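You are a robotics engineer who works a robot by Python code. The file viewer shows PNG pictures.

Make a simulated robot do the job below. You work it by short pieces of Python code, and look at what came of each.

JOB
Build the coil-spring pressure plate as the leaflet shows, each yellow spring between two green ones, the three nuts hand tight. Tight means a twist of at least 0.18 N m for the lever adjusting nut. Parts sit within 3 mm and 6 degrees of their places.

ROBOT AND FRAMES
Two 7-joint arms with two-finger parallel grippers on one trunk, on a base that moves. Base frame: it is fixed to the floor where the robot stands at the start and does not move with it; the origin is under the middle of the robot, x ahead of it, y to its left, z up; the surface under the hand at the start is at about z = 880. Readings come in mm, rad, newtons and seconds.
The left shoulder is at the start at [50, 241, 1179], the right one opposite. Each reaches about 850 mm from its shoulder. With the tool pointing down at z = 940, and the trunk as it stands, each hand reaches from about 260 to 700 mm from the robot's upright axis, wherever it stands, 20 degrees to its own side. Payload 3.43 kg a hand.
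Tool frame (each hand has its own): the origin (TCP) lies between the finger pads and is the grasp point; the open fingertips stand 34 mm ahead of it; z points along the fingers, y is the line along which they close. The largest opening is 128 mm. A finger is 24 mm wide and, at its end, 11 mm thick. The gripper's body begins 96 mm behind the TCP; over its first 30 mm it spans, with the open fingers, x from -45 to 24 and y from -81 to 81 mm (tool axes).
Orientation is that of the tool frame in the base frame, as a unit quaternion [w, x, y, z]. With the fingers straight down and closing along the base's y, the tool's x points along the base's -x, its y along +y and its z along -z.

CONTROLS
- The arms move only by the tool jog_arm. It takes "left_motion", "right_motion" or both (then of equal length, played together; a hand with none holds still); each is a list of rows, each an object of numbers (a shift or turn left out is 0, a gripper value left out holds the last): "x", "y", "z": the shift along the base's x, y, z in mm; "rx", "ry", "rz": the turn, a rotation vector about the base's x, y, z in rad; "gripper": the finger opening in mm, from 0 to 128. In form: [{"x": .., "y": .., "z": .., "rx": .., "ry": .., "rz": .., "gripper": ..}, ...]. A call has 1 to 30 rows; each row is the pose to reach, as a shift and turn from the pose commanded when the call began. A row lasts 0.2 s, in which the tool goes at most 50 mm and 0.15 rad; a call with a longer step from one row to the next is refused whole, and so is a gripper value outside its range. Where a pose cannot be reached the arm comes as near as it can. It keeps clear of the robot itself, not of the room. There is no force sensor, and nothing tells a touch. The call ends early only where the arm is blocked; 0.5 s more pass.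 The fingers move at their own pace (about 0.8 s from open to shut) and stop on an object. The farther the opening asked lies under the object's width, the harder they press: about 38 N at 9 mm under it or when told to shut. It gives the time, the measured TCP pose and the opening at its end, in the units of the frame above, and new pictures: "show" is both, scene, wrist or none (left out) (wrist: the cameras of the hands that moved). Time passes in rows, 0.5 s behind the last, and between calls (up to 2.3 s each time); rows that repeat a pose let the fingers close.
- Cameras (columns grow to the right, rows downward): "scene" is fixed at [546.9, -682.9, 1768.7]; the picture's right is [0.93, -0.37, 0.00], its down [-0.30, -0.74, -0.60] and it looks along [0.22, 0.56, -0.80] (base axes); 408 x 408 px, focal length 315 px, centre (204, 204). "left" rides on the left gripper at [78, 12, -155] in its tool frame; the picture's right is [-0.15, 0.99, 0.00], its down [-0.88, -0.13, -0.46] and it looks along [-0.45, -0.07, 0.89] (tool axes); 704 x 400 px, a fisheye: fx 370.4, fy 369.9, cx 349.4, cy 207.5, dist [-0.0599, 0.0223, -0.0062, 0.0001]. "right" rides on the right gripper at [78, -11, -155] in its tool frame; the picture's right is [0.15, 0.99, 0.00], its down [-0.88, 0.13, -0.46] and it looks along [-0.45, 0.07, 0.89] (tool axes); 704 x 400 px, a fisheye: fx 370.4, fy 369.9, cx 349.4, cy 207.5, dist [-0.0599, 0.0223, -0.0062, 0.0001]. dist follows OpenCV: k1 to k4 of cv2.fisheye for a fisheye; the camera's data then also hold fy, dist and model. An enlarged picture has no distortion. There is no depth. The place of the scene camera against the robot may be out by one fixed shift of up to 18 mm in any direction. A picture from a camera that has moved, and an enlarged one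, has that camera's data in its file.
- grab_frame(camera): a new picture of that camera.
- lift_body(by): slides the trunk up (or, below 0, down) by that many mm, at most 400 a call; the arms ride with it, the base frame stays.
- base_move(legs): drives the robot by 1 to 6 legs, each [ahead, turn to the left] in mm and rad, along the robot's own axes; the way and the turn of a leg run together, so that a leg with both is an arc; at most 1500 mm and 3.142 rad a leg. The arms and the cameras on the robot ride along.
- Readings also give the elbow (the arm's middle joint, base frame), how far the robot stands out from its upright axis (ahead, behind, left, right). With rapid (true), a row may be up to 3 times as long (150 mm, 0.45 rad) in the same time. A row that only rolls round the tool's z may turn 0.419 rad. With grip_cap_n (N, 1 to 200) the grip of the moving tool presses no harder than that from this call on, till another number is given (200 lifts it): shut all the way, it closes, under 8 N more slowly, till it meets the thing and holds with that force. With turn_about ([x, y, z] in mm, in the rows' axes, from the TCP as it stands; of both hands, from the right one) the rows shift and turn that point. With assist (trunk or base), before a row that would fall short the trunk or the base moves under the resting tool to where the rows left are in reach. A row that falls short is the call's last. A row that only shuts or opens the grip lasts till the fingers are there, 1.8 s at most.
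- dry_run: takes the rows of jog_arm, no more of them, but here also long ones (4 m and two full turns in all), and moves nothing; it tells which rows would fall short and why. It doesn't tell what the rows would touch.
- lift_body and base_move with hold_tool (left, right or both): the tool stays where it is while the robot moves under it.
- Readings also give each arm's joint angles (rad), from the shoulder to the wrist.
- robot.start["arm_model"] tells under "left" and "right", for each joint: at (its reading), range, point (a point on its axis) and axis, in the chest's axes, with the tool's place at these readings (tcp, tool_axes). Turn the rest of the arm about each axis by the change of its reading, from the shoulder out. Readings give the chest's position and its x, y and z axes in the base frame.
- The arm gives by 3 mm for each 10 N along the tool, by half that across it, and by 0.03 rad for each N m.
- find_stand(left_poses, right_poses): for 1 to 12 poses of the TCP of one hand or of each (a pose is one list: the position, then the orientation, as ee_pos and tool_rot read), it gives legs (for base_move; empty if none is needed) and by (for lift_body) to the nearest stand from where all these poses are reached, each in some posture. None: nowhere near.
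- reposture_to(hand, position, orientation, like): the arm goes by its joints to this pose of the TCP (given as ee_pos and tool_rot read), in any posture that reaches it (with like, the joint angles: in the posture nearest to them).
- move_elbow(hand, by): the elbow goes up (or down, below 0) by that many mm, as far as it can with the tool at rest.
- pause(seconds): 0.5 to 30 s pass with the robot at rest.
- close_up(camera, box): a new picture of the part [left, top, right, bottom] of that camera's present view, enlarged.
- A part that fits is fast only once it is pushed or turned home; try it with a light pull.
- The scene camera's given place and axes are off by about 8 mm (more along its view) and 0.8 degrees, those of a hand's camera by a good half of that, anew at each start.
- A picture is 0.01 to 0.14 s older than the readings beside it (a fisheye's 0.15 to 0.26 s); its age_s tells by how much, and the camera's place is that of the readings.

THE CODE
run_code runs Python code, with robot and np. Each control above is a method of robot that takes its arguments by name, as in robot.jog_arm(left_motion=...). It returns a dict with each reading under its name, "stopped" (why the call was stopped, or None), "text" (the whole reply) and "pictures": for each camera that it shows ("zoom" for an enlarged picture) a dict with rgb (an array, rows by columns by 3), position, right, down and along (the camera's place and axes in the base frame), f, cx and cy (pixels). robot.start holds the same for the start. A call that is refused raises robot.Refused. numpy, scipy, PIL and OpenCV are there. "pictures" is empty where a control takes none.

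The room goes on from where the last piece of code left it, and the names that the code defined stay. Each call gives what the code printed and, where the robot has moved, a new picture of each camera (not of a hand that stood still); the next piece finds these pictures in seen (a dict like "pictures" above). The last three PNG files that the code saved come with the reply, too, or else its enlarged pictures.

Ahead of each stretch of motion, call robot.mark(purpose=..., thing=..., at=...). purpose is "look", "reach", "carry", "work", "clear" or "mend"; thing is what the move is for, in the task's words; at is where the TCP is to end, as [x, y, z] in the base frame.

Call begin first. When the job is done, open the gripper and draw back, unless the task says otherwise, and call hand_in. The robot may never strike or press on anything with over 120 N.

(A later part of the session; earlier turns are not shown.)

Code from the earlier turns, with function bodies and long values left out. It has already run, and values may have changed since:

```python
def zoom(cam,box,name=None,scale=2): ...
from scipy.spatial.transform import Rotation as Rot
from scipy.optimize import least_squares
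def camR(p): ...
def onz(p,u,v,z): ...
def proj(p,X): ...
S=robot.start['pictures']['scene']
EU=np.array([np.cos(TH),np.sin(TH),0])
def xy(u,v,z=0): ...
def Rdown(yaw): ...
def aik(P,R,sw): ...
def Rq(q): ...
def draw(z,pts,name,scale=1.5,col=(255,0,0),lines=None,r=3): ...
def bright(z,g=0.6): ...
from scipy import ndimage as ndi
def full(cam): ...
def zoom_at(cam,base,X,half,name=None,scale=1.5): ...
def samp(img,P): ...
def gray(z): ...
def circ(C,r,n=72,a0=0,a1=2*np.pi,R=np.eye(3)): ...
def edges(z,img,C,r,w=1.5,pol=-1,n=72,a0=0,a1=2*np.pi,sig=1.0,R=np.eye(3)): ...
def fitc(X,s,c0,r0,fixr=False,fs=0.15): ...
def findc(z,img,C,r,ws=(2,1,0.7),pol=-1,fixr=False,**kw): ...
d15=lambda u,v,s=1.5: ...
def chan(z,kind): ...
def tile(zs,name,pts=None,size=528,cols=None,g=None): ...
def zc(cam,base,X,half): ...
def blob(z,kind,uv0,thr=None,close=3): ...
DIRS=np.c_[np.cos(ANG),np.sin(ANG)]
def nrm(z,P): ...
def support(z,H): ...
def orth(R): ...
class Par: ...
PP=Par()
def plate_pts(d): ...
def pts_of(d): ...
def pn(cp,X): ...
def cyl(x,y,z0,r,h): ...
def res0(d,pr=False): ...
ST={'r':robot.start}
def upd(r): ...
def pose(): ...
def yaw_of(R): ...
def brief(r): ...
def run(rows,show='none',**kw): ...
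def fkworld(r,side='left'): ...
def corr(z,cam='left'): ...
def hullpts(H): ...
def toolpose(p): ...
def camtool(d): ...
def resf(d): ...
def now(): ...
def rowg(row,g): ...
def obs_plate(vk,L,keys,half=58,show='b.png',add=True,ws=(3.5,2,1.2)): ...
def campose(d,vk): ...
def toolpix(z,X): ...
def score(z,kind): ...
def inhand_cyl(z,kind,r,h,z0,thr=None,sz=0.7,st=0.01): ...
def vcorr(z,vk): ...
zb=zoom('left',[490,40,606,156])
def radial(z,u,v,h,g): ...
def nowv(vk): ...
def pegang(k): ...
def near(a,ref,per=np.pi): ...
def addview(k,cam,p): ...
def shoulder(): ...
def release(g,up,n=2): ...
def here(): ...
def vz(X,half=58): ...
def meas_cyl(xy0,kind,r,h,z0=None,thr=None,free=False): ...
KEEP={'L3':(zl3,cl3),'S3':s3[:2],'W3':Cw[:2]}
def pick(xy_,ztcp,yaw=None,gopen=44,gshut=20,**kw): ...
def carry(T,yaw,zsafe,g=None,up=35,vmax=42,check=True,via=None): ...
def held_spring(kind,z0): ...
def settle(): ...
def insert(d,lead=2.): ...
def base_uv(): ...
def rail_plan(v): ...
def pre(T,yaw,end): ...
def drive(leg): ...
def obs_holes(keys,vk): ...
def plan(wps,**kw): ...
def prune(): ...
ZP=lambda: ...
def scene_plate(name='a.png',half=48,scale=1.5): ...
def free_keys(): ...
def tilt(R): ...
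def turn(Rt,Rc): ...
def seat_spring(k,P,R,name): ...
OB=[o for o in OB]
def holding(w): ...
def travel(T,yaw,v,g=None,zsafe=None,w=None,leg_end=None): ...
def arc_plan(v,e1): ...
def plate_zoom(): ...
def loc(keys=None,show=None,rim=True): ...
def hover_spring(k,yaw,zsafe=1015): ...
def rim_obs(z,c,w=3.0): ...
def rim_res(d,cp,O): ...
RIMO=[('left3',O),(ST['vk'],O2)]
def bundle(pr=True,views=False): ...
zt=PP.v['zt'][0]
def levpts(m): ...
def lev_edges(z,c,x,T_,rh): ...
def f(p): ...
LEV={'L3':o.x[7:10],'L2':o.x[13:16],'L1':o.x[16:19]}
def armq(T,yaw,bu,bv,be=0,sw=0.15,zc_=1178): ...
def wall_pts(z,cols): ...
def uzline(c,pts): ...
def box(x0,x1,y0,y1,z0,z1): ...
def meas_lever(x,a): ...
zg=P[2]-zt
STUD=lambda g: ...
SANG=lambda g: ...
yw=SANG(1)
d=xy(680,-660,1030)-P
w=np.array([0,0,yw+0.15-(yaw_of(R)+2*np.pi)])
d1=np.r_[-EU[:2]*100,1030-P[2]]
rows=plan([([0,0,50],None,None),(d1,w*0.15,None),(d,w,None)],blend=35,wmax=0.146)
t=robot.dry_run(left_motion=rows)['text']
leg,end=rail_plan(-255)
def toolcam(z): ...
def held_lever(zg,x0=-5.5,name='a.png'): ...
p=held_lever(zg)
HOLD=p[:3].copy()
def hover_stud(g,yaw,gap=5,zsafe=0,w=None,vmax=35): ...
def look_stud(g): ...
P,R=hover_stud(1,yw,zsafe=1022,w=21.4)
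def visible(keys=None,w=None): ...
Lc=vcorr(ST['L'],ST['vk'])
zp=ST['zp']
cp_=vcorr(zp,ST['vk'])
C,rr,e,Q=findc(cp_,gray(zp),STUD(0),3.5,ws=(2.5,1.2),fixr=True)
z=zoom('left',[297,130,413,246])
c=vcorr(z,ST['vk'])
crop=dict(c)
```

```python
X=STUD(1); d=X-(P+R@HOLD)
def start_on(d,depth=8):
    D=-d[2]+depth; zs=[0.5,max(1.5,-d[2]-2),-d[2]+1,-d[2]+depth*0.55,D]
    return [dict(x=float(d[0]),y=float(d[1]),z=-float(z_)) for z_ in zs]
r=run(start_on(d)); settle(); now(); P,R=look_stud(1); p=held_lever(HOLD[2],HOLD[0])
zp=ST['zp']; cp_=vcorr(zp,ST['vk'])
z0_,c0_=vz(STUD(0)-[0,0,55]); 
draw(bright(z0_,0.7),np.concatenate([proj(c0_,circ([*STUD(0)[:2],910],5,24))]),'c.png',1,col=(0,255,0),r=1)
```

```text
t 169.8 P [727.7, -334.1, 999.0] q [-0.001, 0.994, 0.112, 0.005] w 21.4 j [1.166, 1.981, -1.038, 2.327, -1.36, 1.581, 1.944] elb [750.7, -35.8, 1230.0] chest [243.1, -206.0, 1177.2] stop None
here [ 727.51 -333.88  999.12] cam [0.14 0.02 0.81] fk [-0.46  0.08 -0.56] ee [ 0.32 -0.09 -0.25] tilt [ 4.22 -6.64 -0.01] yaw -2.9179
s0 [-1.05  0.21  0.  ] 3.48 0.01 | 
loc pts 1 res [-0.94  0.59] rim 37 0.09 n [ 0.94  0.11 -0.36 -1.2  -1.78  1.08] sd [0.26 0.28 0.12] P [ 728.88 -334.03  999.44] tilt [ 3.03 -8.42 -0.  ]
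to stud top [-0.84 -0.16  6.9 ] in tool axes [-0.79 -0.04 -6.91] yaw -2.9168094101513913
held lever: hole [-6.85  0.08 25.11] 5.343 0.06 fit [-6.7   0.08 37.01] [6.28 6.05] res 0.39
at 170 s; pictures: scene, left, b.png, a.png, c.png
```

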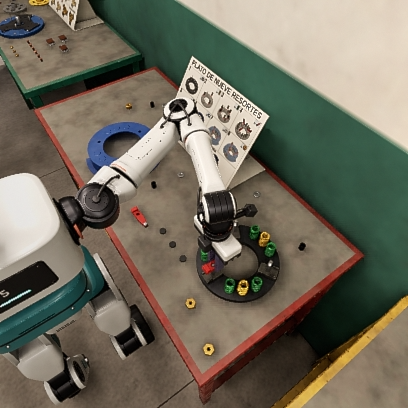

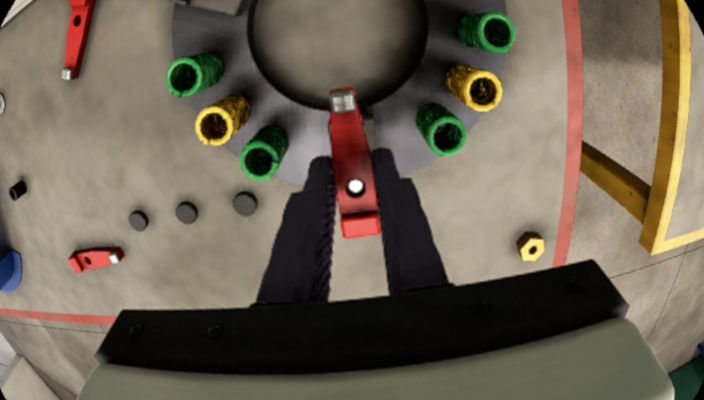

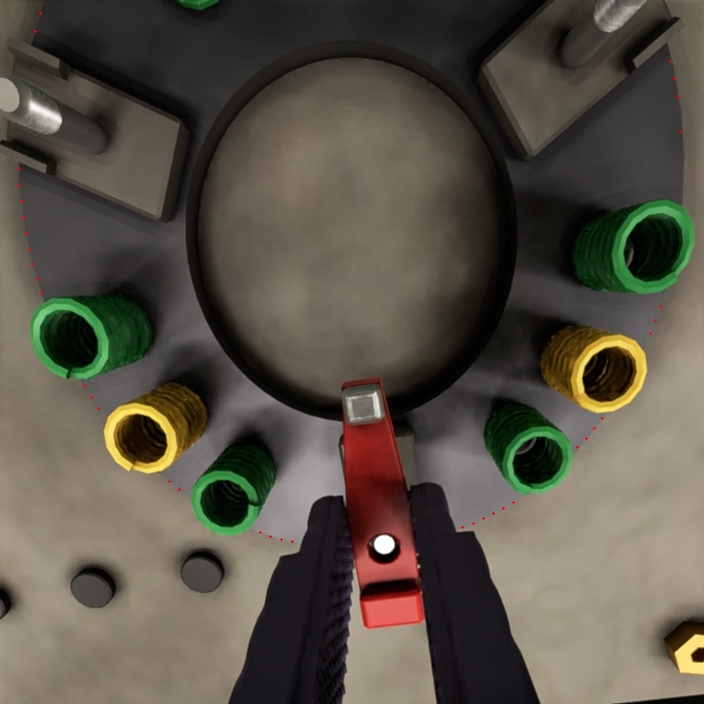

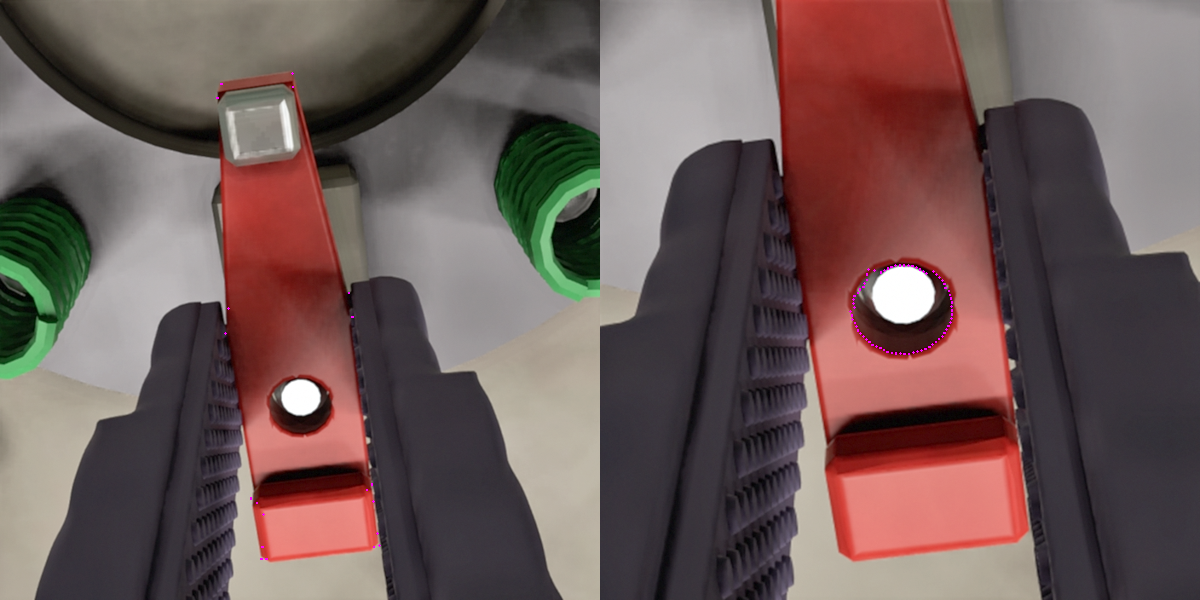

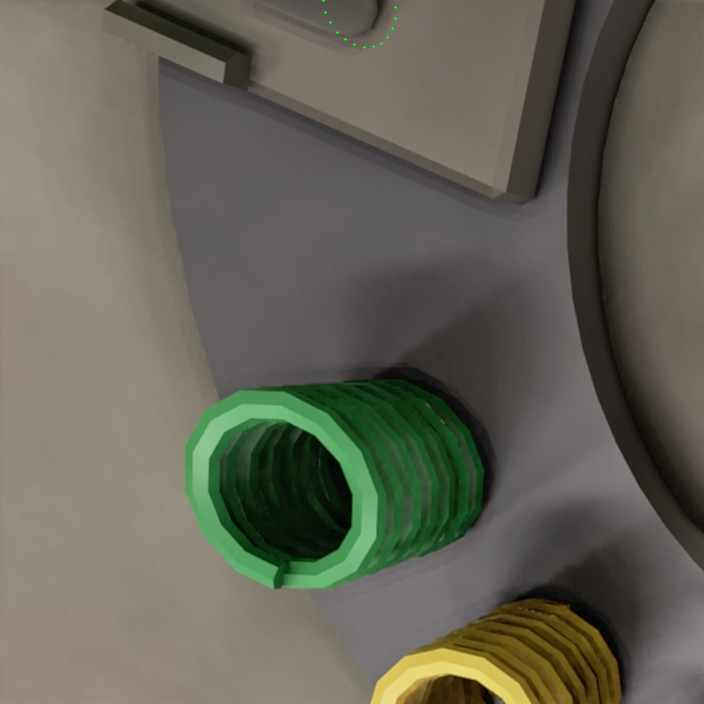

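```python
for g in (0,2):
    z=ST['zp']; c=vcorr(z,ST['vk']); a=SANG(g)+np.pi
    zs_=np.linspace(908,924,81); prof=[]
    for da in (-0.5,-0.25,0,0.25,0.5):
        Xs=np.array([[*(STUD(g)[:2]+5*np.array([np.cos(a+da),np.sin(a+da)])),z_] for z_ in zs_]); prof.append(samp(ndi.gaussian_filter(gray(z),0.6),proj(c,Xs)))
    I=np.mean(prof,0); print(g,np.round(I[::4]))
c=vcorr(zb,'left3'); u,v=d15(391,548)
for z_ in (914,915,916,917,918): print(z_,np.linalg.norm(onz(c,u,v,z_)[:2]-STUD(0)[:2]))
z=zoom('left',[150,0,266,60]); c=vcorr(z,ST['vk'])
draw(bright(z,0.7),np.concatenate([proj(c,circ([*STUD(0)[:2],916.5],5,24))]),'c.png',1,col=(0,255,0),r=1)
```

```text
0 [82. 80. 78. 75. 72. 68. 63. 58. 53. 47. 42. 37. 36. 38. 41. 44. 47. 50. 51. 53. 54.]
2 [61. 59. 56. 53. 51. 48. 44. 40. 35. 31. 28. 26. 26. 28. 31. 34. 37. 39. 41. 43. 44.]
914 3.4941187665956823
915 4.058313650044954
916 4.628131378401088
917 5.201724432904352
918 5.7779685653819435
at 170 s; pictures: c.png
```

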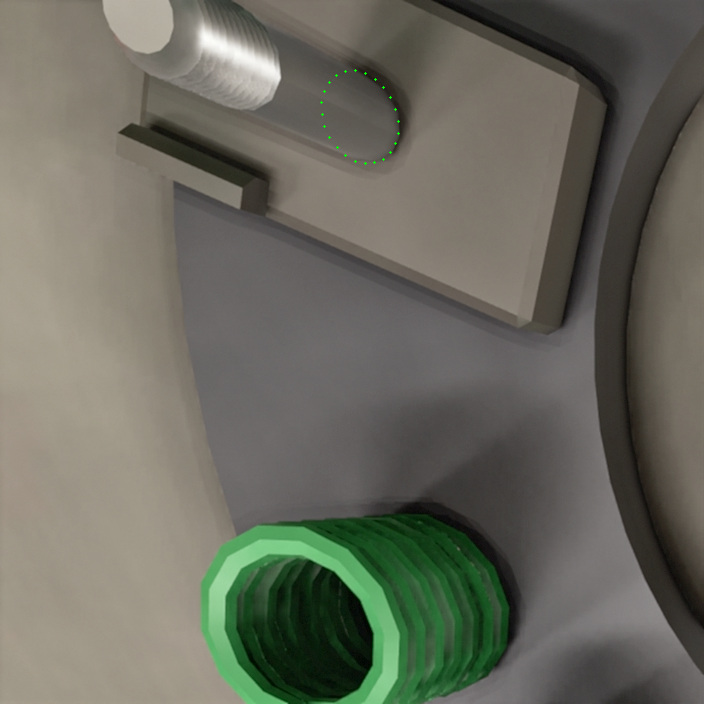

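```python
ZB=916.8
def slide(dx,dy,D,step=8):
    n=max(2,int(np.ceil(D/step))); t=np.linspace(0,1,n+2)[1:]; s=np.interp(t,[0,1/(n+1),n/(n+1),1],[0,0.55/n,1-0.45/n,1])
    return [dict(x=float(dx),y=float(dy),z=-float(D*k)) for k in s]
D=(P+R@HOLD)[2]-ZB; print(D)
r=run(slide(-0.6,-0.1,D)); settle(); now(); P,R=look_stud(1); print('above boss',(P+R@HOLD)[2]-ZB)
z=zoom('left',[270,70,440,250]); zs_=zc('scene',corr(S,'scene'),STUD(1)-[0,0,45],30); tile([z,zs_],'a.png',size=600,g=0.75)
```

```text
45.46647621250793
t 171.9 P [727.4, -334.8, 953.0] q [0.0, 0.994, 0.112, 0.005] w 21.4 j [1.1, 1.983, -1.171, 2.347, -1.477, 1.419, 1.953] elb [752.5, -39.8, 1232.9] chest [243.1, -205.9, 1177.3] stop None
here [ 727.56 -334.09  953.28] cam [-0.07  0.92  0.6 ] fk [ 0.1  -0.34 -0.29] ee [-0.03 -0.59 -0.32] tilt [-0.45 -7.47  0.01] yaw -2.917
s0 [-1.22  0.76  0.  ] 3.47 0.02 | s1 [-1.47  0.86  0.  ] 3.48 0.02 | 
loc pts 2 res [-0.74  0.04  0.88  1.19] rim 29 0.11 n [ 1.18 -0.69 -0.26 -0.07 -1.39  0.99] sd [0.19 0.18 0.08] P [ 728.89 -333.94  953.53] tilt [-0.51 -8.86  0.01]
to stud top [-0.86 -0.11 52.81] in tool axes [ -0.42   0.05 -52.81] yaw -2.9160065629838696
above boss -0.44002470454563536
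at 172 s; pictures: scene, left, b.png, a.png
```

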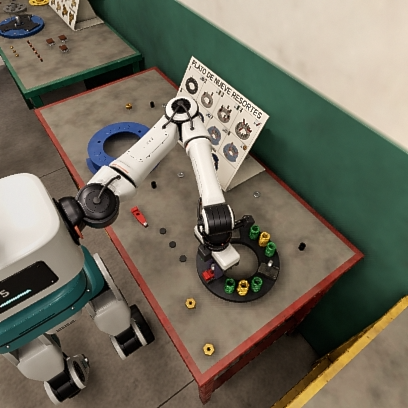

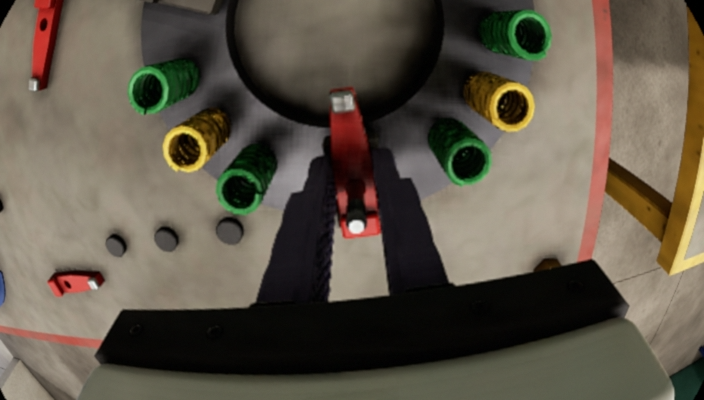

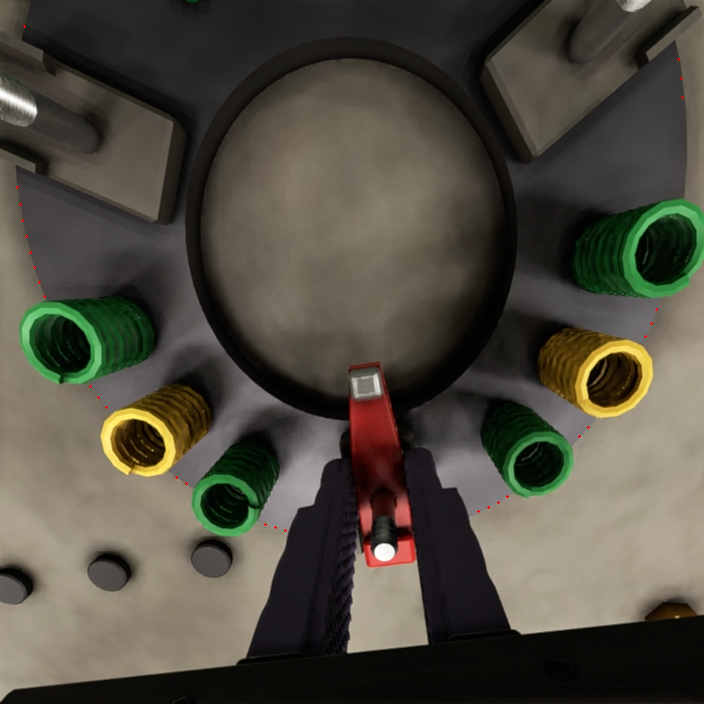

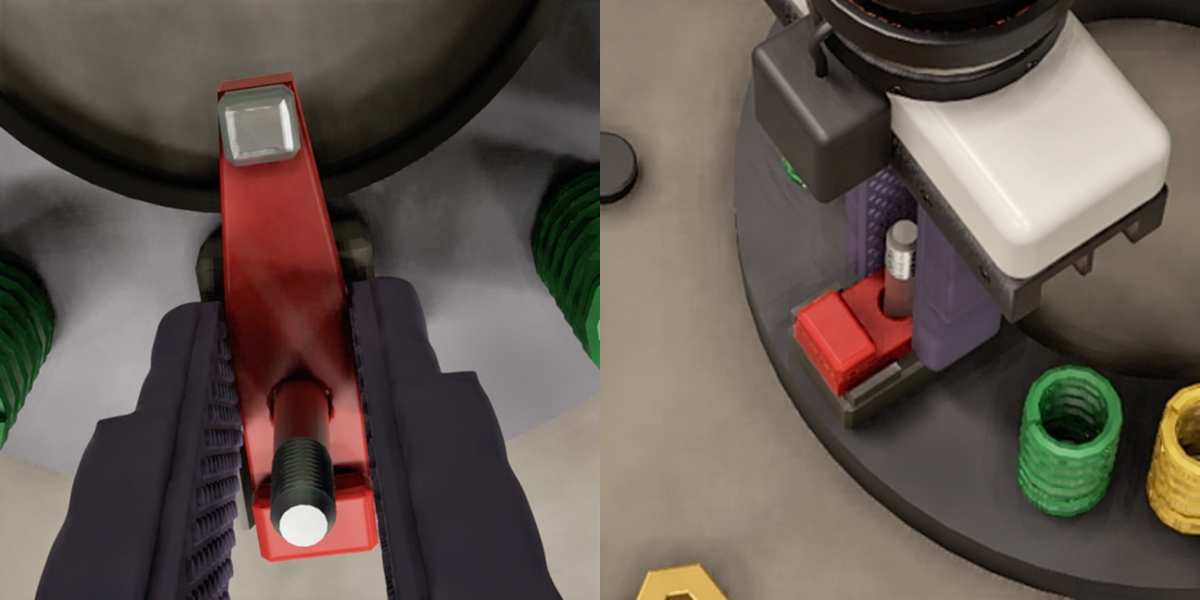

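```python
OB.extend(ST['out']); RIMO.append((ST['vk'],ST['O']))
robot.mark(purpose='clear',thing='release lever',at=[X[0],X[1],1025])
run([dict(gripper=37.)]); P,R=here()
a1=LEV['L1'][2]; G=np.r_[572.5,-43.5]+5.5*np.array([np.cos(a1),np.sin(a1)]); yw=a1+np.pi
robot.mark(purpose='reach',thing='release lever',at=[*G,919])
ST['yaw']=SANG(1)
P,R=travel(np.r_[G,1022],yw,100,zsafe=1023)
C1,a1=meas_lever([572.5,-43.5],a1); z=scene_plate('b.png')
```

```text
t 173.2 P [724.2, -334.2, 950.0] q [-0.002, 0.994, 0.108, 0.002] w 37.7 j [1.096, 1.976, -1.175, 2.347, -1.475, 1.417, 1.948] elb [750.6, -39.6, 1228.4] chest [242.8, -206.0, 1177.1] stop None
here [ 724.8  -334.62  950.83] cam [ 0.57 -0.32  1.01] fk [-0.11 -0.22 -0.25] ee [-0.46  0.54 -0.77] tilt [ 4.79 -1.2  -0.  ] yaw -2.9247
leg [-357.99656569923127, 0.003877968297327347] from [ 659.13 -397.95 1022.  ] 1.8424813632904586
t 176.7 P [659.4, -398.1, 1021.6] q [0.0, 0.798, -0.602, 0.001] w 37.7 j [1.164, 1.578, -0.827, 2.337, -1.332, 1.812, 0.826] elb [795.6, -138.4, 1184.4] chest [242.6, -205.9, 1176.5] stop None
t 179.1 P [576.3, -52.4, 1023.4] q [0.0, 0.801, -0.598, 0.002] w 37.7 j [1.166, 1.578, -0.826, 2.337, -1.33, 1.812, 0.829] elb [707.9, 206.7, 1181.5] chest [157.7, 135.6, 1176.0] stop None
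base [185.51  94.04   0.01] None
here [ 576.52  -51.15 1024.04] cam [ 0.05 -0.08  0.57] fk [ 1.15 -0.05  0.3 ] ee [-1.19  0.13 -0.88] tilt [-0.41 -1.65 -0.  ] yaw 1.8594
lever hole [572.64 -42.32 894.52] 5.53 0.03 angle -1.292 res 0.74
at 180 s; pictures: scene, right, left, a.png, b.png
```

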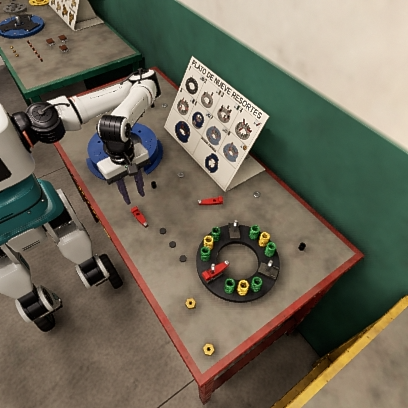

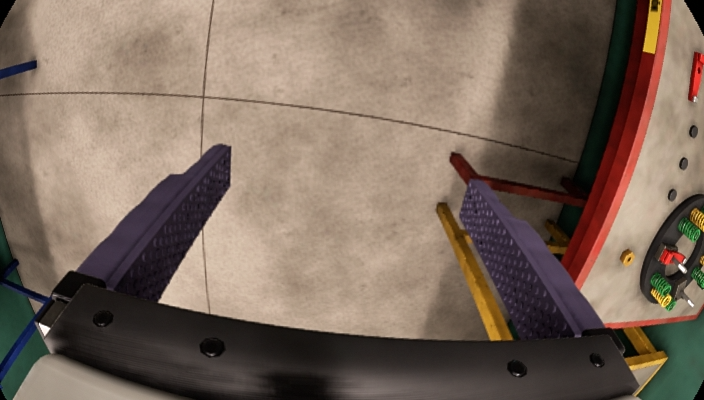

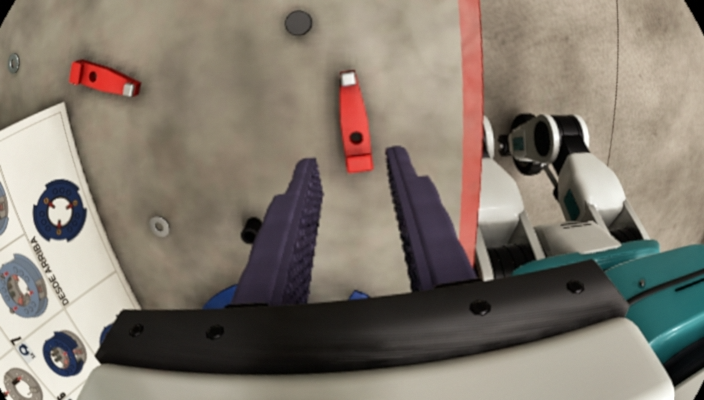

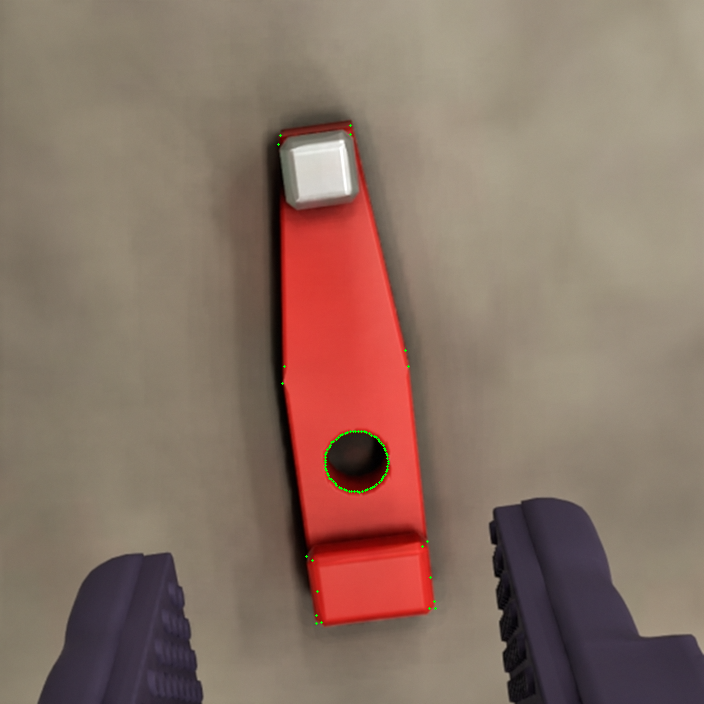

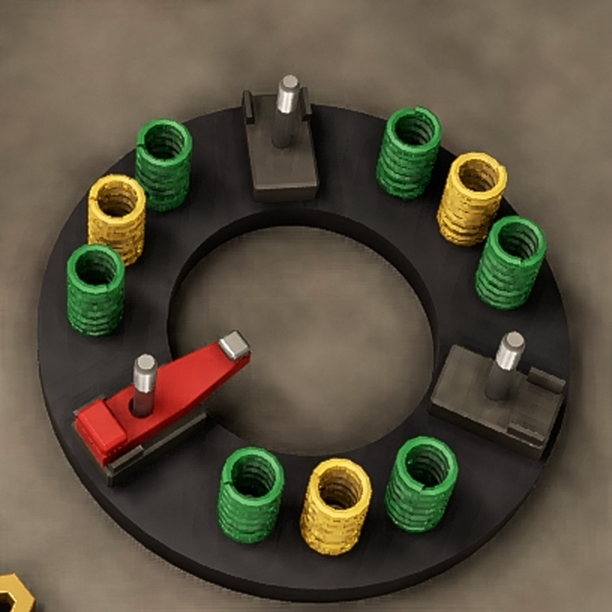

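```python
G=C1[:2]+5.5*np.array([np.cos(a1),np.sin(a1)])
P,R=pick(G,zt+34+3,yaw=a1+np.pi,gopen=38,gshut=11); zg=P[2]-zt; holding(21.4)
HOLD=np.array([-5.5,0,zg]); X=STUD(0); yw=SANG(0)
robot.mark(purpose='carry',thing='release lever',at=[X[0],X[1],954])
ST['yaw']=a1+np.pi
T=np.r_[X[:2],X[2]+5]-Rdown(yw)@HOLD
carry(T,yw,1020); holding(21.4); settle(); now()
p=held_lever(zg); HOLD=p[:3].copy(); P,R=look_stud(0)
```

```text
t 182.1 P [574.3, -47.8, 919.8] q [0.0, 0.799, -0.601, 0.001] w 21.2 j [0.934, 1.632, -1.037, 2.395, -1.623, 1.475, 0.803] elb [702.2, 218.6, 1185.1] chest [158.9, 136.3, 1176.5] stop None
here [574.83 -47.95 919.92] cam [ 0.27  0.63 -0.11] fk [ 0.13 -0.65  0.17] ee [-0.4   0.02 -0.06] tilt [ 0.89 -2.59  0.  ] yaw 1.8492
t 185.7 P [836.5, -231.0, 1009.2] q [-0.001, -0.592, 0.806, -0.004] w 21.2 j [1.452, 0.939, -0.967, 0.792, -1.991, 1.866, -0.787] elb [685.8, 16.8, 1162.6] chest [157.8, 136.8, 1176.1] stop None
held lever: hole [-5.59  0.07 25.41] 5.445 0.05 fit [-5.46  0.08 37.26] [-0.95  3.8 ] res 0.23
here [ 836.94 -231.29 1009.96] cam [ 1.11 -0.07  1.48] fk [-0.71 -0.05 -0.79] ee [-0.4   0.12 -0.69] tilt [-4.21 -1.91 -0.01] yaw 1.2688
s2 [ -66.25 -160.67    0.  ] 178.89 0.09 | BAD 
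loc pts 0 res [] rim 33 0.08 n [-0.04  0.52 -1.62  0.39  0.1   0.01] sd [0.37 0.37 0.15] P [ 838.   -230.78 1009.84] tilt [-3.82 -1.82 -0.  ]
to stud top [-0.46 -1.98 -3.4 ] in tool axes [ 2.02 -0.14  3.41] yaw 1.2688242855861562
at 186 s; pictures: scene, left, a.png, b.png
```

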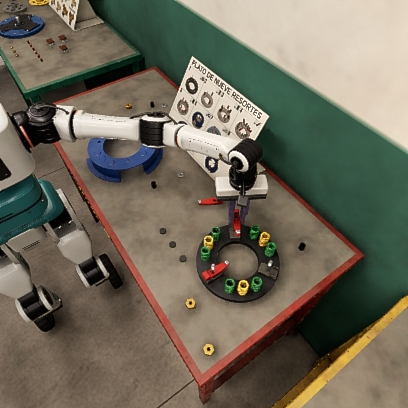

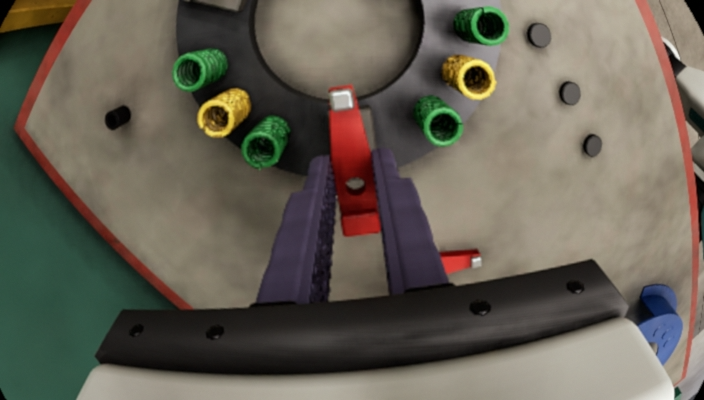

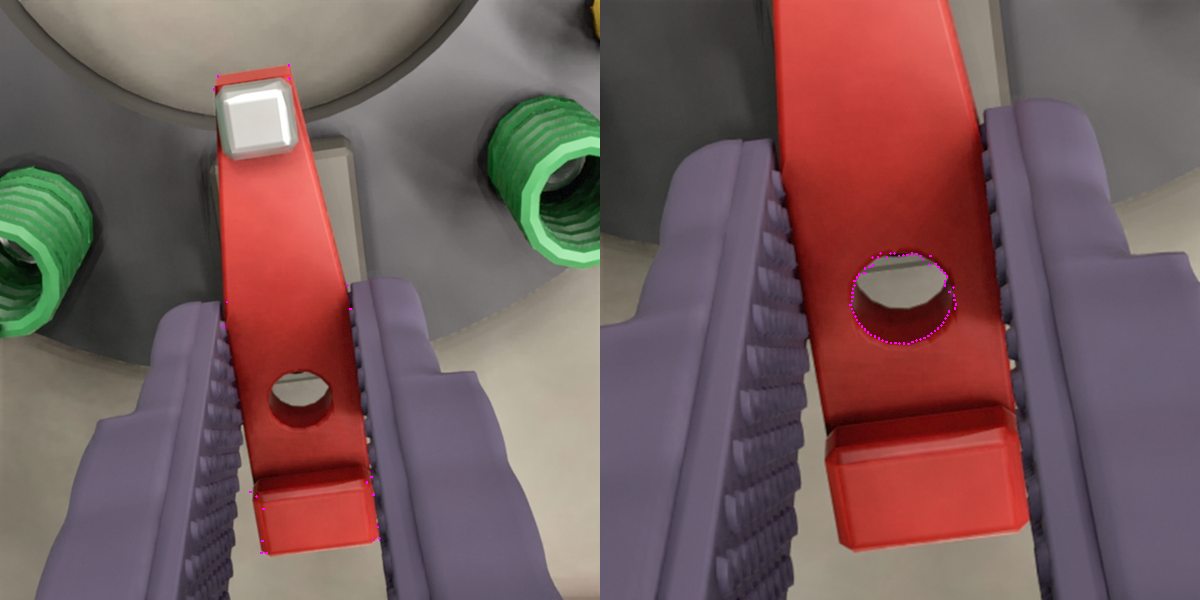

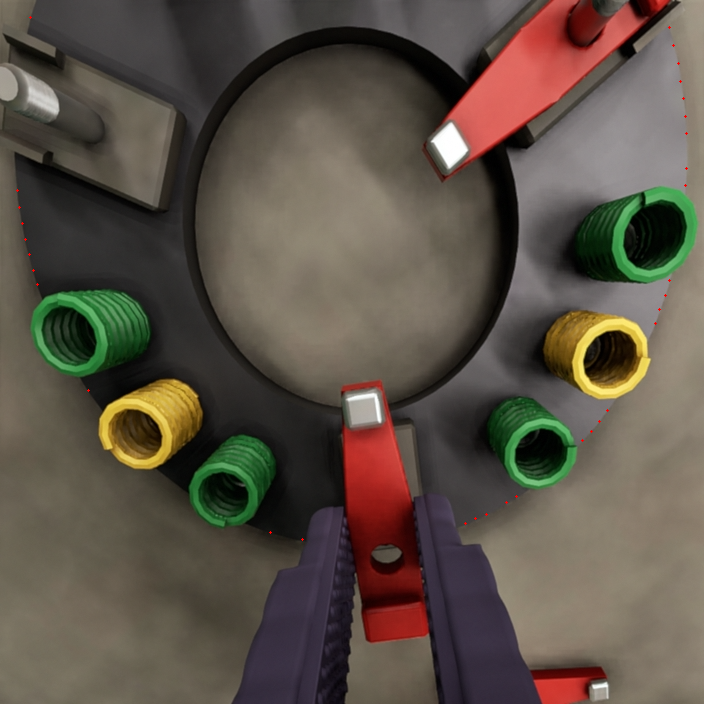

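```python
def stud_obs(vk,keys):
    out=[]; Lc=vcorr(ST['L'],vk)
    for k in keys:
        X=pts_of(PP.v)[k]; u,v=proj(Lc,X)[0]
        z=zc('left',Lc,X,58) if v>25 else zoom('left',[max(u-110,0),0,min(u+110,704),20])
        c=vcorr(z,vk); q=proj(c,X)[0]
        if q.min()<25 or q.max()>679: continue
        try:
            C,rr,e,Q=findc(c,gray(z),X,3.48,ws=(3,1.8,1.0),fixr=True); C,rr,e,Q=findc(c,gray(z),C,3.48,ws=(0.8,))
        except Exception as ex: continue
        ok=e<0.06 and abs(rr-3.48)<0.12; print(k,C-X,round(rr,2),round(e,2),'' if ok else 'BAD',end=' | ')
        if ok: out.append((vk,'pt',k,nrm(z,proj(c,C))[0]))
    return out
def loc(keys=None,show=None):
    P,R=here(); vk=ST['vk']; Pn=pts_of(PP.v); keys=[k for k in visible() if k[0]=='s'] if keys is None else keys
    out=stud_obs(vk,keys); z=plate_zoom()
    for w in (3.5,1.5):
        O=rim_obs(z,vcorr(z,vk),w)
        f=lambda d:np.concatenate([(pn(campose(d,vk),Pn[k])[0]-m)/0.0006 for _,_,k,m in out]+[rim_res(d,campose(d,vk),O)/0.35])
        PP.solve(f,free=['n_'+vk])
    P2,R2=nowv(vk); e=f(PP.v); n=2*len(out)
    print('\nloc pts',len(out),'res',e[:n],'rim',len(O),np.round(np.median(np.abs(e[n:]))*.35,2),'n',PP.v['n_'+vk],'sd',PP.sd['n_'+vk][:3],'P',P2,'tilt',tilt(R2)*1e3)
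    ST['out']=out; ST['O']=O; ST['zp']=z
    if show: draw(z,O[:,3:],show,1,r=1)
    return P2,R2
def look_stud(g,show=None):
    X=STUD(g); P,R=loc(show=show); print('to stud top',X-(P+R@HOLD),'in tool axes',R.T@(X-(P+R@HOLD)),'yaw',round(yaw_of(R),3)); return P,R
def thread_on(g,P,R,zseat,depth=8):
    X=STUD(g); d=X-(P+R@HOLD); assert np.hypot(*d[:2])<4.5 and -9<d[2]<-1.5,d
    run(start_on(d,depth)); settle(); now(); P,R=look_stud(g); e=X-(P+R@HOLD)
    assert e[2]>depth-3 and np.hypot(*e[:2])<1.5,'not on the stud'
    run(slide(0.6*e[0],0.6*e[1],(P+R@HOLD)[2]-zseat)); settle(); now(); P,R=look_stud(g); print('above seat',(P+R@HOLD)[2]-zseat); return P,R
P,R=look_stud(0); OB.extend(ST['out']); RIMO.append((ST['vk'],ST['O']))
P,R=thread_on(0,P,R,ZB+0.3)
z=zoom('left',[270,70,440,250]); zs_=zc('scene',corr(S,'scene'),STUD(0)-[0,0,45],30); tile([z,zs_],'a.png',size=500,g=0.75)
```

```text
here [ 836.94 -231.29 1009.96] cam [ 1.11 -0.07  1.48] fk [-0.71 -0.05 -0.79] ee [-0.4   0.12 -0.69] tilt [-4.21 -1.91 -0.01] yaw 1.2688
s2 [-0.54 -0.35  0.  ] 3.47 0.02  | 
loc pts 1 res [ 0.71 -0.61] rim 31 0.08 n [-0.54  0.25 -1.71  0.82 -1.09 -1.07] sd [0.28 0.28 0.12] P [ 837.77 -231.02 1009.82] tilt [-3.39 -3.   -0.  ]
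to stud top [-0.28 -1.76 -3.38] in tool axes [ 1.76 -0.24  3.39] yaw 1.268
t 187.6 P [836.1, -234.1, 999.5] q [-0.001, -0.593, 0.805, -0.003] w 21.2 j [1.433, 0.934, -0.969, 0.785, -1.988, 1.843, -0.785] elb [684.8, 17.1, 1158.3] chest [157.8, 136.9, 1176.1] stop None
here [ 836.75 -234.22  999.29] cam [ 0.81 -0.24  0.52] fk [-0.3   0.2  -0.59] ee [-0.51  0.04  0.07] tilt [-3.78 -3.25 -0.01] yaw 1.2673
s2 [-0.49 -0.18  0.  ] 3.46 0.02  | 
loc pts 1 res [ 0.34 -0.29] rim 32 0.08 n [-0.33  0.34 -0.55  0.54 -0.55 -0.55] sd [0.27 0.26 0.11] P [ 837.36 -234.04  999.32] tilt [-3.24 -3.8  -0.  ]
to stud top [0.09 1.26 7.11] in tool axes [-1.21  0.26 -7.12] yaw 1.267
t 189.8 P [835.4, -234.4, 954.6] q [-0.001, -0.593, 0.805, -0.003] w 21.2 j [1.33, 0.949, -0.965, 0.815, -1.957, 1.756, -0.768] elb [689.2, 23.0, 1141.8] chest [157.9, 136.9, 1176.1] stop None
here [ 836.25 -234.52  955.04] cam [1.5  0.37 0.41] fk [-0.69 -0.52 -0.14] ee [-0.81  0.15 -0.27] tilt [-3.71 -4.31 -0.01] yaw 1.267
s0 [-0.95 -0.41  0.  ] 3.46 0.01  | s2 [-1.03 -0.34  0.  ] 3.44 0.02  | 
loc pts 2 res [ 0.07 -0.52 -0.04  0.03] rim 23 0.07 n [-0.54 -0.06 -0.29  0.37 -0.03  0.23] sd [0.15 0.21 0.08] P [ 837.19 -234.14  955.19] tilt [-3.33 -4.34 -0.  ]
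to stud top [ 0.24  1.36 51.25] in tool axes [ -1.27  -0.08 -51.25] yaw 1.267
above seat 0.8215699517651274
at 190 s; pictures: scene, left, a.png
```

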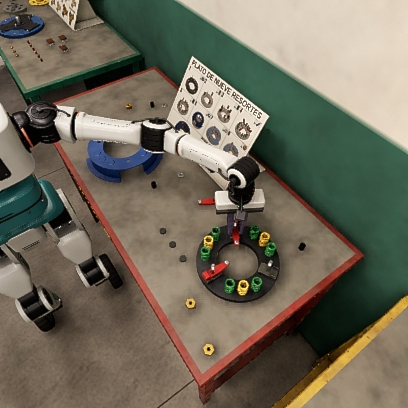

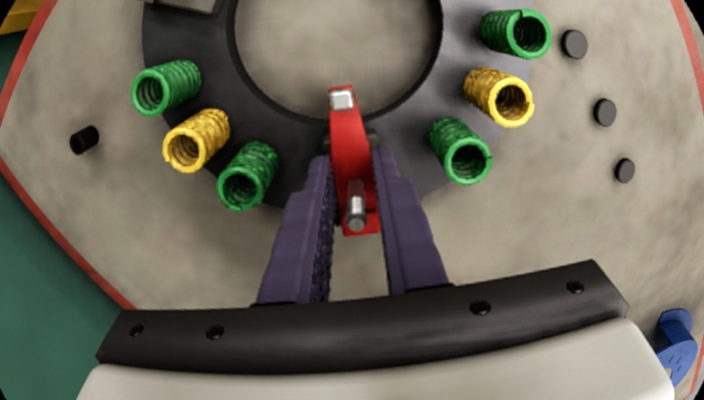

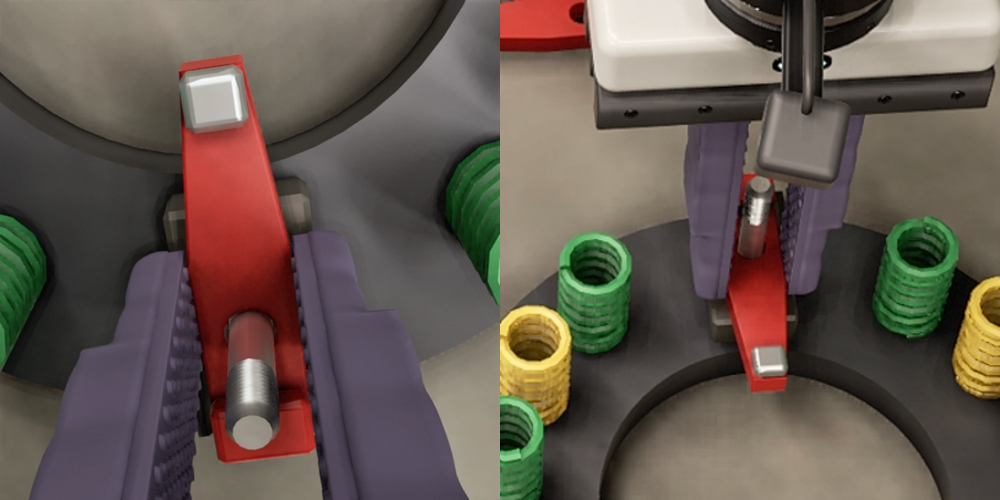

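```python
OB.extend(ST['out']); RIMO.append((ST['vk'],ST['O']))
robot.mark(purpose='clear',thing='release lever',at=[X[0],X[1],1020])
run([dict(gripper=37.)]); P,R=here()
a2=LEV['L2'][2]; G=np.r_[830.5,-79.3]+5.5*np.array([np.cos(a2),np.sin(a2)]); yw=a2-np.pi
robot.mark(purpose='reach',thing='release lever',at=[*G,919])
r=carry(np.r_[G,965],yw,1022,up=58); settle(); P,R=here()
C2,a2=meas_lever([830.5,-79.3],a2); z=scene_plate('b.png')
```

```text
t 190.9 P [835.5, -234.2, 954.9] q [-0.001, -0.593, 0.805, -0.003] w 37.4 j [1.33, 0.949, -0.965, 0.813, -1.957, 1.756, -0.77] elb [689.2, 23.0, 1141.8] chest [157.7, 137.0, 1176.1] stop None
here [ 836.41 -234.36  955.13] cam [1.44 0.26 0.51] fk [-0.56 -0.24 -0.35] ee [-0.88 -0.02 -0.16] tilt [-4.03 -4.4  -0.01] yaw 1.2672
t 194.6 P [826.6, -76.8, 965.0] q [-0.002, 0.128, 0.992, 0.0] w 37.4 j [1.119, 1.546, -1.03, 1.468, -1.587, 1.662, -2.161] elb [709.9, 198.2, 1174.6] chest [157.7, 137.0, 1176.1] stop None
here [826.56 -76.43 965.27] cam [ 0.53  0.25 -0.26] fk [-0.7  -0.03  0.16] ee [ 0.17 -0.22  0.1 ] tilt [-0.26  3.67 -0.  ] yaw -0.257
lever hole [831.69 -79.82 894.52] 5.51 0.02 angle 2.885 res 0.64
at 195 s; pictures: scene, left, a.png, b.png
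```

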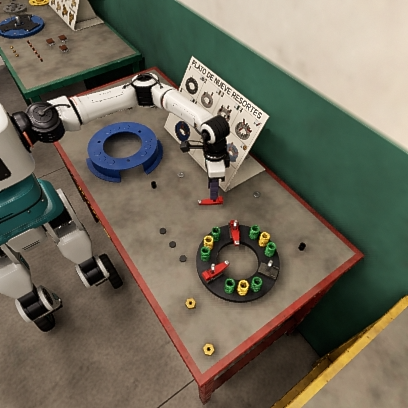

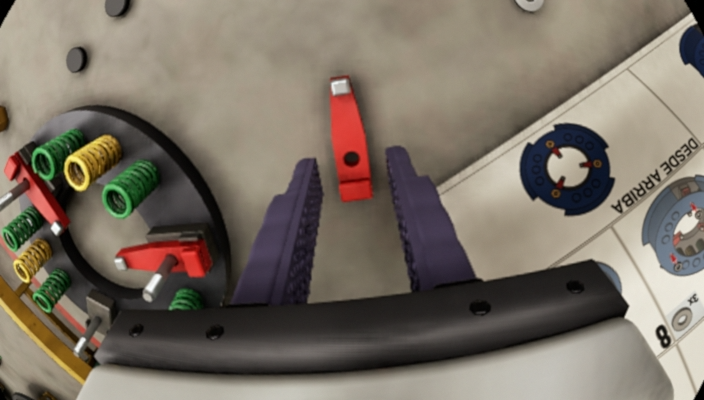

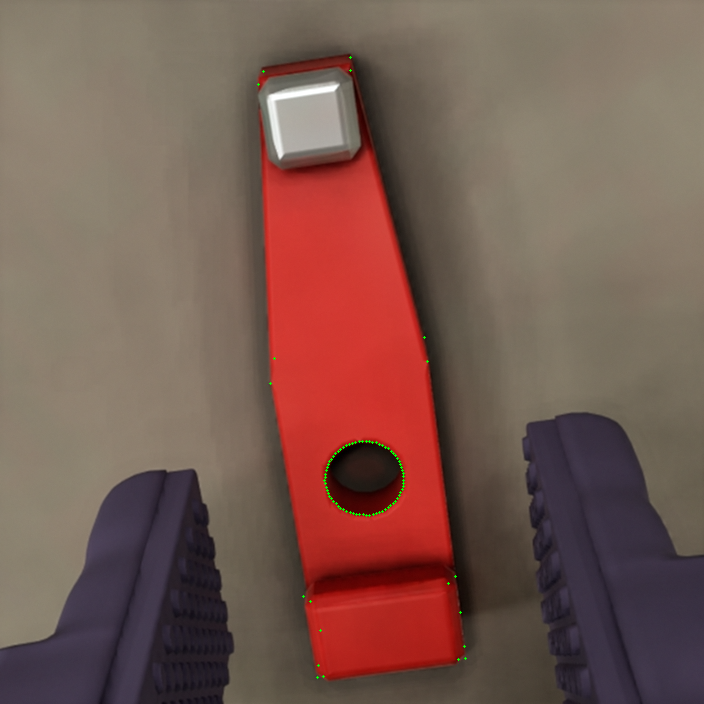

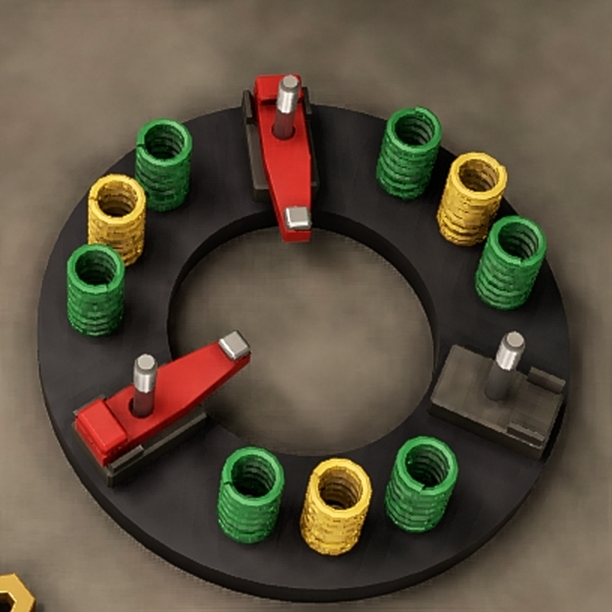

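```python
G=C2[:2]+5.5*np.array([np.cos(a2),np.sin(a2)])
P,R=pick(G,zt+34+3,yaw=a2-np.pi,gopen=38,gshut=11); zg=P[2]-zt; holding(21.4)
HOLD=np.array([-5.5,0,zg]); X=STUD(2); yw=SANG(2)-2*np.pi
robot.mark(purpose='carry',thing='release lever',at=[X[0],X[1],954])
T=np.r_[X[:2],X[2]+5]-Rdown(yw)@HOLD
P,R=travel(np.r_[T[:2],1030],yw,-250,w=21.4)
p=held_lever(zg); HOLD=p[:3]+[-0.5,0,0]
P,R=hover_stud(2,yw,w=21.4,vmax=20)
```

```text
t 197.0 P [823.6, -79.1, 918.8] q [-0.002, 0.127, 0.992, 0.001] w 21.5 j [1.037, 1.543, -1.087, 1.47, -1.576, 1.524, -2.155] elb [710.5, 196.6, 1168.9] chest [157.7, 137.0, 1176.1] stop None
here [824.18 -78.68 919.28] cam [1.05 0.26 0.34] fk [-0.29  0.21  0.08] ee [-0.75 -0.47 -0.42] tilt [ 0.03  3.41 -0.  ] yaw -0.2567
leg [345.4018053458766, -0.013079994383891217] from [ 789.24  -35.69 1030.  ] -0.8137381886628592
t 199.5 P [789.8, -37.1, 1028.6] q [-0.002, 0.393, 0.919, -0.001] w 21.4 j [1.176, 1.7, -0.937, 1.674, -1.492, 1.805, -2.63] elb [696.7, 241.5, 1190.1] chest [157.4, 136.9, 1173.3] stop None
t 202.0 P [872.8, -388.0, 1027.0] q [0.0, 0.4, 0.916, -0.002] w 21.4 j [1.176, 1.7, -0.937, 1.674, -1.492, 1.803, -2.628] elb [784.9, -107.9, 1195.1] chest [242.0, -204.6, 1172.8] stop None
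base [ 186.17 -256.45   -0.01] None
here [ 872.42 -387.98 1028.54] cam [ 0.31 -0.22  1.49] fk [-0.72  0.48 -0.22] ee [ 0.41 -0.27 -1.28] tilt [-3.61  1.45  0.  ] yaw -0.8237
held lever: hole [-6.27  0.13 24.77] 5.467 0.04 fit [-6.37  0.13 36.9 ] [-1.31 -2.68] res 13.11
t 204.0 P [868.2, -376.7, 1011.9] q [0.0, 0.4, 0.916, -0.002] w 21.4 j [1.15, 1.761, -0.991, 1.726, -1.464, 1.721, -2.632] elb [781.3, -95.8, 1197.9] chest [242.0, -204.8, 1172.8] stop None
here [ 868.63 -376.74 1011.42] cam [ 1.31 -0.38 -0.38] fk [-0.81  0.28 -0.17] ee [-0.5   0.1   0.54] tilt [-3.61  1.27  0.  ] yaw -0.8242
s1 [-0.92 -0.3   0.  ] 3.52 0.02  | 
loc pts 1 res [-1.05  0.14] rim 36 0.1 n [-0.09  0.65  1.28  1.1  -0.86  0.35] sd [0.29 0.27 0.12] P [ 870.01 -376.28 1012.29] tilt [-2.51  0.4   0.  ]
to stud top [-0.77 -1.85 -6.24] in tool axes [-0.82 -1.81  6.24] yaw -0.824
at 205 s; pictures: scene, right, left, a.png
```

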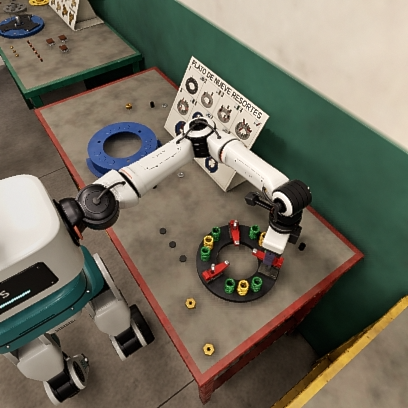

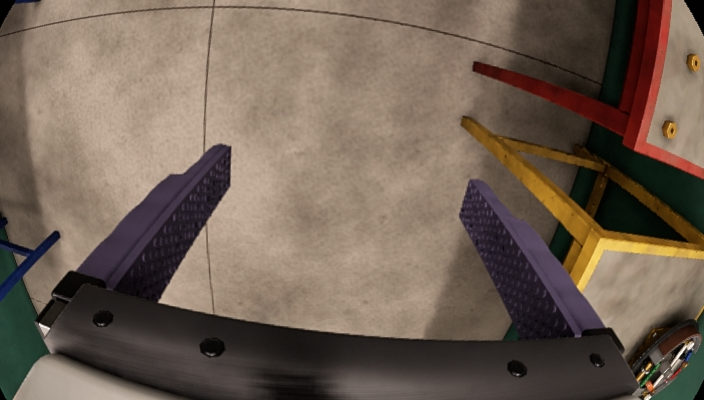

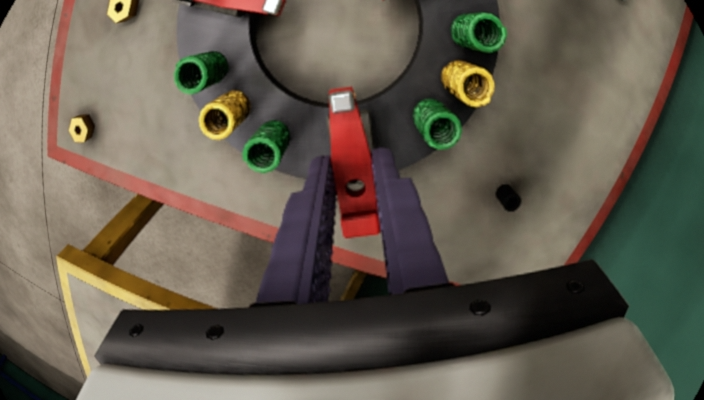

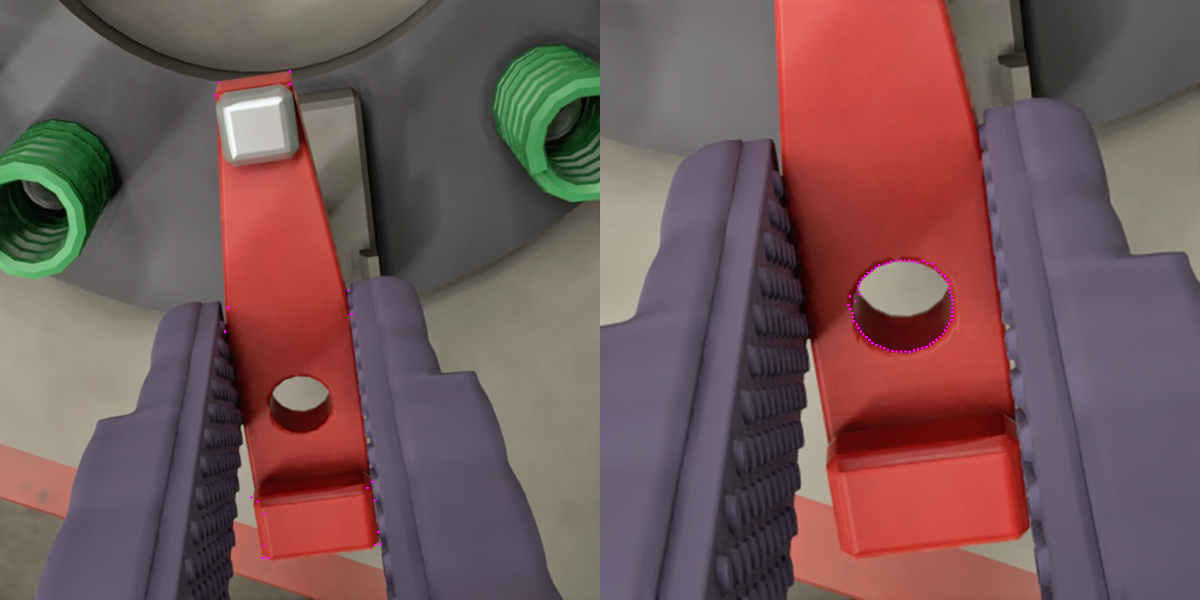

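```python
OB.extend(ST['out']); RIMO.append((ST['vk'],ST['O']))
P,R=thread_on(2,P,R,ZB+0.2); OB.extend(ST['out']); RIMO.append((ST['vk'],ST['O']))
z=zoom('left',[270,70,440,250]); zs_=zc('scene',corr(S,'scene'),STUD(2)-[0,0,45],30); tile([z,zs_],'a.png',size=500,g=0.75)
zs=[];ps=[]
for k,p0 in (('S2z',KEEP['S2']),('S3z',KEEP['S3']),('S3z2',KEEP['S3'])):
    z,c=KEEP[k]; H=blob(z,'k',proj(c,np.r_[p0,zt+10])[0],thr=-36); m=support(z,H); cp=(c['position'],camR(c),c['f']/z['f'])
    o=least_squares(lambda p:((pn(cp,cyl(p[0],p[1],zt,p[2],p[3]))@DIRS.T).max(0)-m)/0.001,[*p0,9,21],loss='cauchy'); print(k,o.x,np.median(np.abs(o.fun)))
    C,rr,e,Q=findc(c,np.log(gray(z)+3),np.r_[o.x[:2],zt+o.x[3]],5.8,ws=(1.5,1),pol=1); print(C,rr,e)
    u,v=proj(c,np.r_[p0,zt+10])[0].astype(int); zs.append({'rgb':z['rgb'][v-120:v+120,u-120:u+120]}); ps.append(np.r_[Q,proj(c,cyl(o.x[0],o.x[1],zt,*o.x[2:]))]-[u-120,v-120])
tile(zs,'b.png',ps,size=480,g=0.5)
```

```text
t 205.9 P [868.3, -378.6, 995.0] q [-0.001, 0.4, 0.916, -0.001] w 21.4 j [1.129, 1.766, -1.025, 1.738, -1.466, 1.667, -2.628] elb [776.7, -95.1, 1201.1] chest [242.0, -204.8, 1172.8] stop None
here [ 868.35 -378.05  995.88] cam [ 1.26 -0.1   1.01] fk [-1.13  0.4  -0.2 ] ee [-0.13 -0.3  -0.81] tilt [-2.76  3.69 -0.  ] yaw -0.8233
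s1 [-0.52 -0.51  0.  ] 3.49 0.02  | 
loc pts 1 res [-0.98 -0.3 ] rim 33 0.11 n [-0.63  0.62 -0.45  0.16 -1.15 -0.42] sd [0.28 0.26 0.11] P [ 869.14 -377.53  996.48] tilt [-2.6   2.54  0.  ]
to stud top [ 0.17 -0.6   9.59] in tool axes [-0.56 -0.32 -9.59] yaw -0.824
t 208.1 P [866.8, -378.8, 954.4] q [-0.001, 0.399, 0.917, -0.001] w 21.4 j [1.073, 1.775, -1.112, 1.756, -1.478, 1.525, -2.625] elb [777.9, -89.6, 1202.6] chest [242.0, -204.6, 1172.8] stop None
here [ 866.76 -378.79  954.82] cam [ 0.68 -0.66  1.36] fk [-0.56  0.62 -1.01] ee [-0.13  0.04 -0.35] tilt [-2.44  1.15  0.  ] yaw -0.8243
s1 [-1.31 -0.34  0.  ] 3.49 0.02  | s2 [-1.68 -0.45  0.  ] 3.46 0.02  | 
loc pts 2 res [-1.23  0.35 -0.   -0.89] rim 26 0.16 n [ 0.53  0.97 -0.89  1.49 -2.02  0.96] sd [0.21 0.15 0.08] P [ 868.35 -378.19  955.28] tilt [-0.95 -0.87  0.  ]
to stud top [ 0.83  0.   50.78] in tool axes [ -0.63   0.61 -50.78] yaw -0.823
above seat 1.388224908401071
S2z [656.34  60.96   8.91  20.81] 0.12935966961789835
[656.16  60.83 903.32] 5.766827576749655 0.07024879304550485
S3z [1018.26 -345.38    9.12   20.54] 0.40546716116346415
[1018.17 -345.71  903.06] 5.568403025089565 0.050463105608649375
S3z2 [1018.16 -343.58    8.91   21.76] 0.36408382305079534
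[1017.75 -343.71  904.28] 5.806588367545551 0.09209072817321377
at 209 s; pictures: scene, left, a.png, b.png
```

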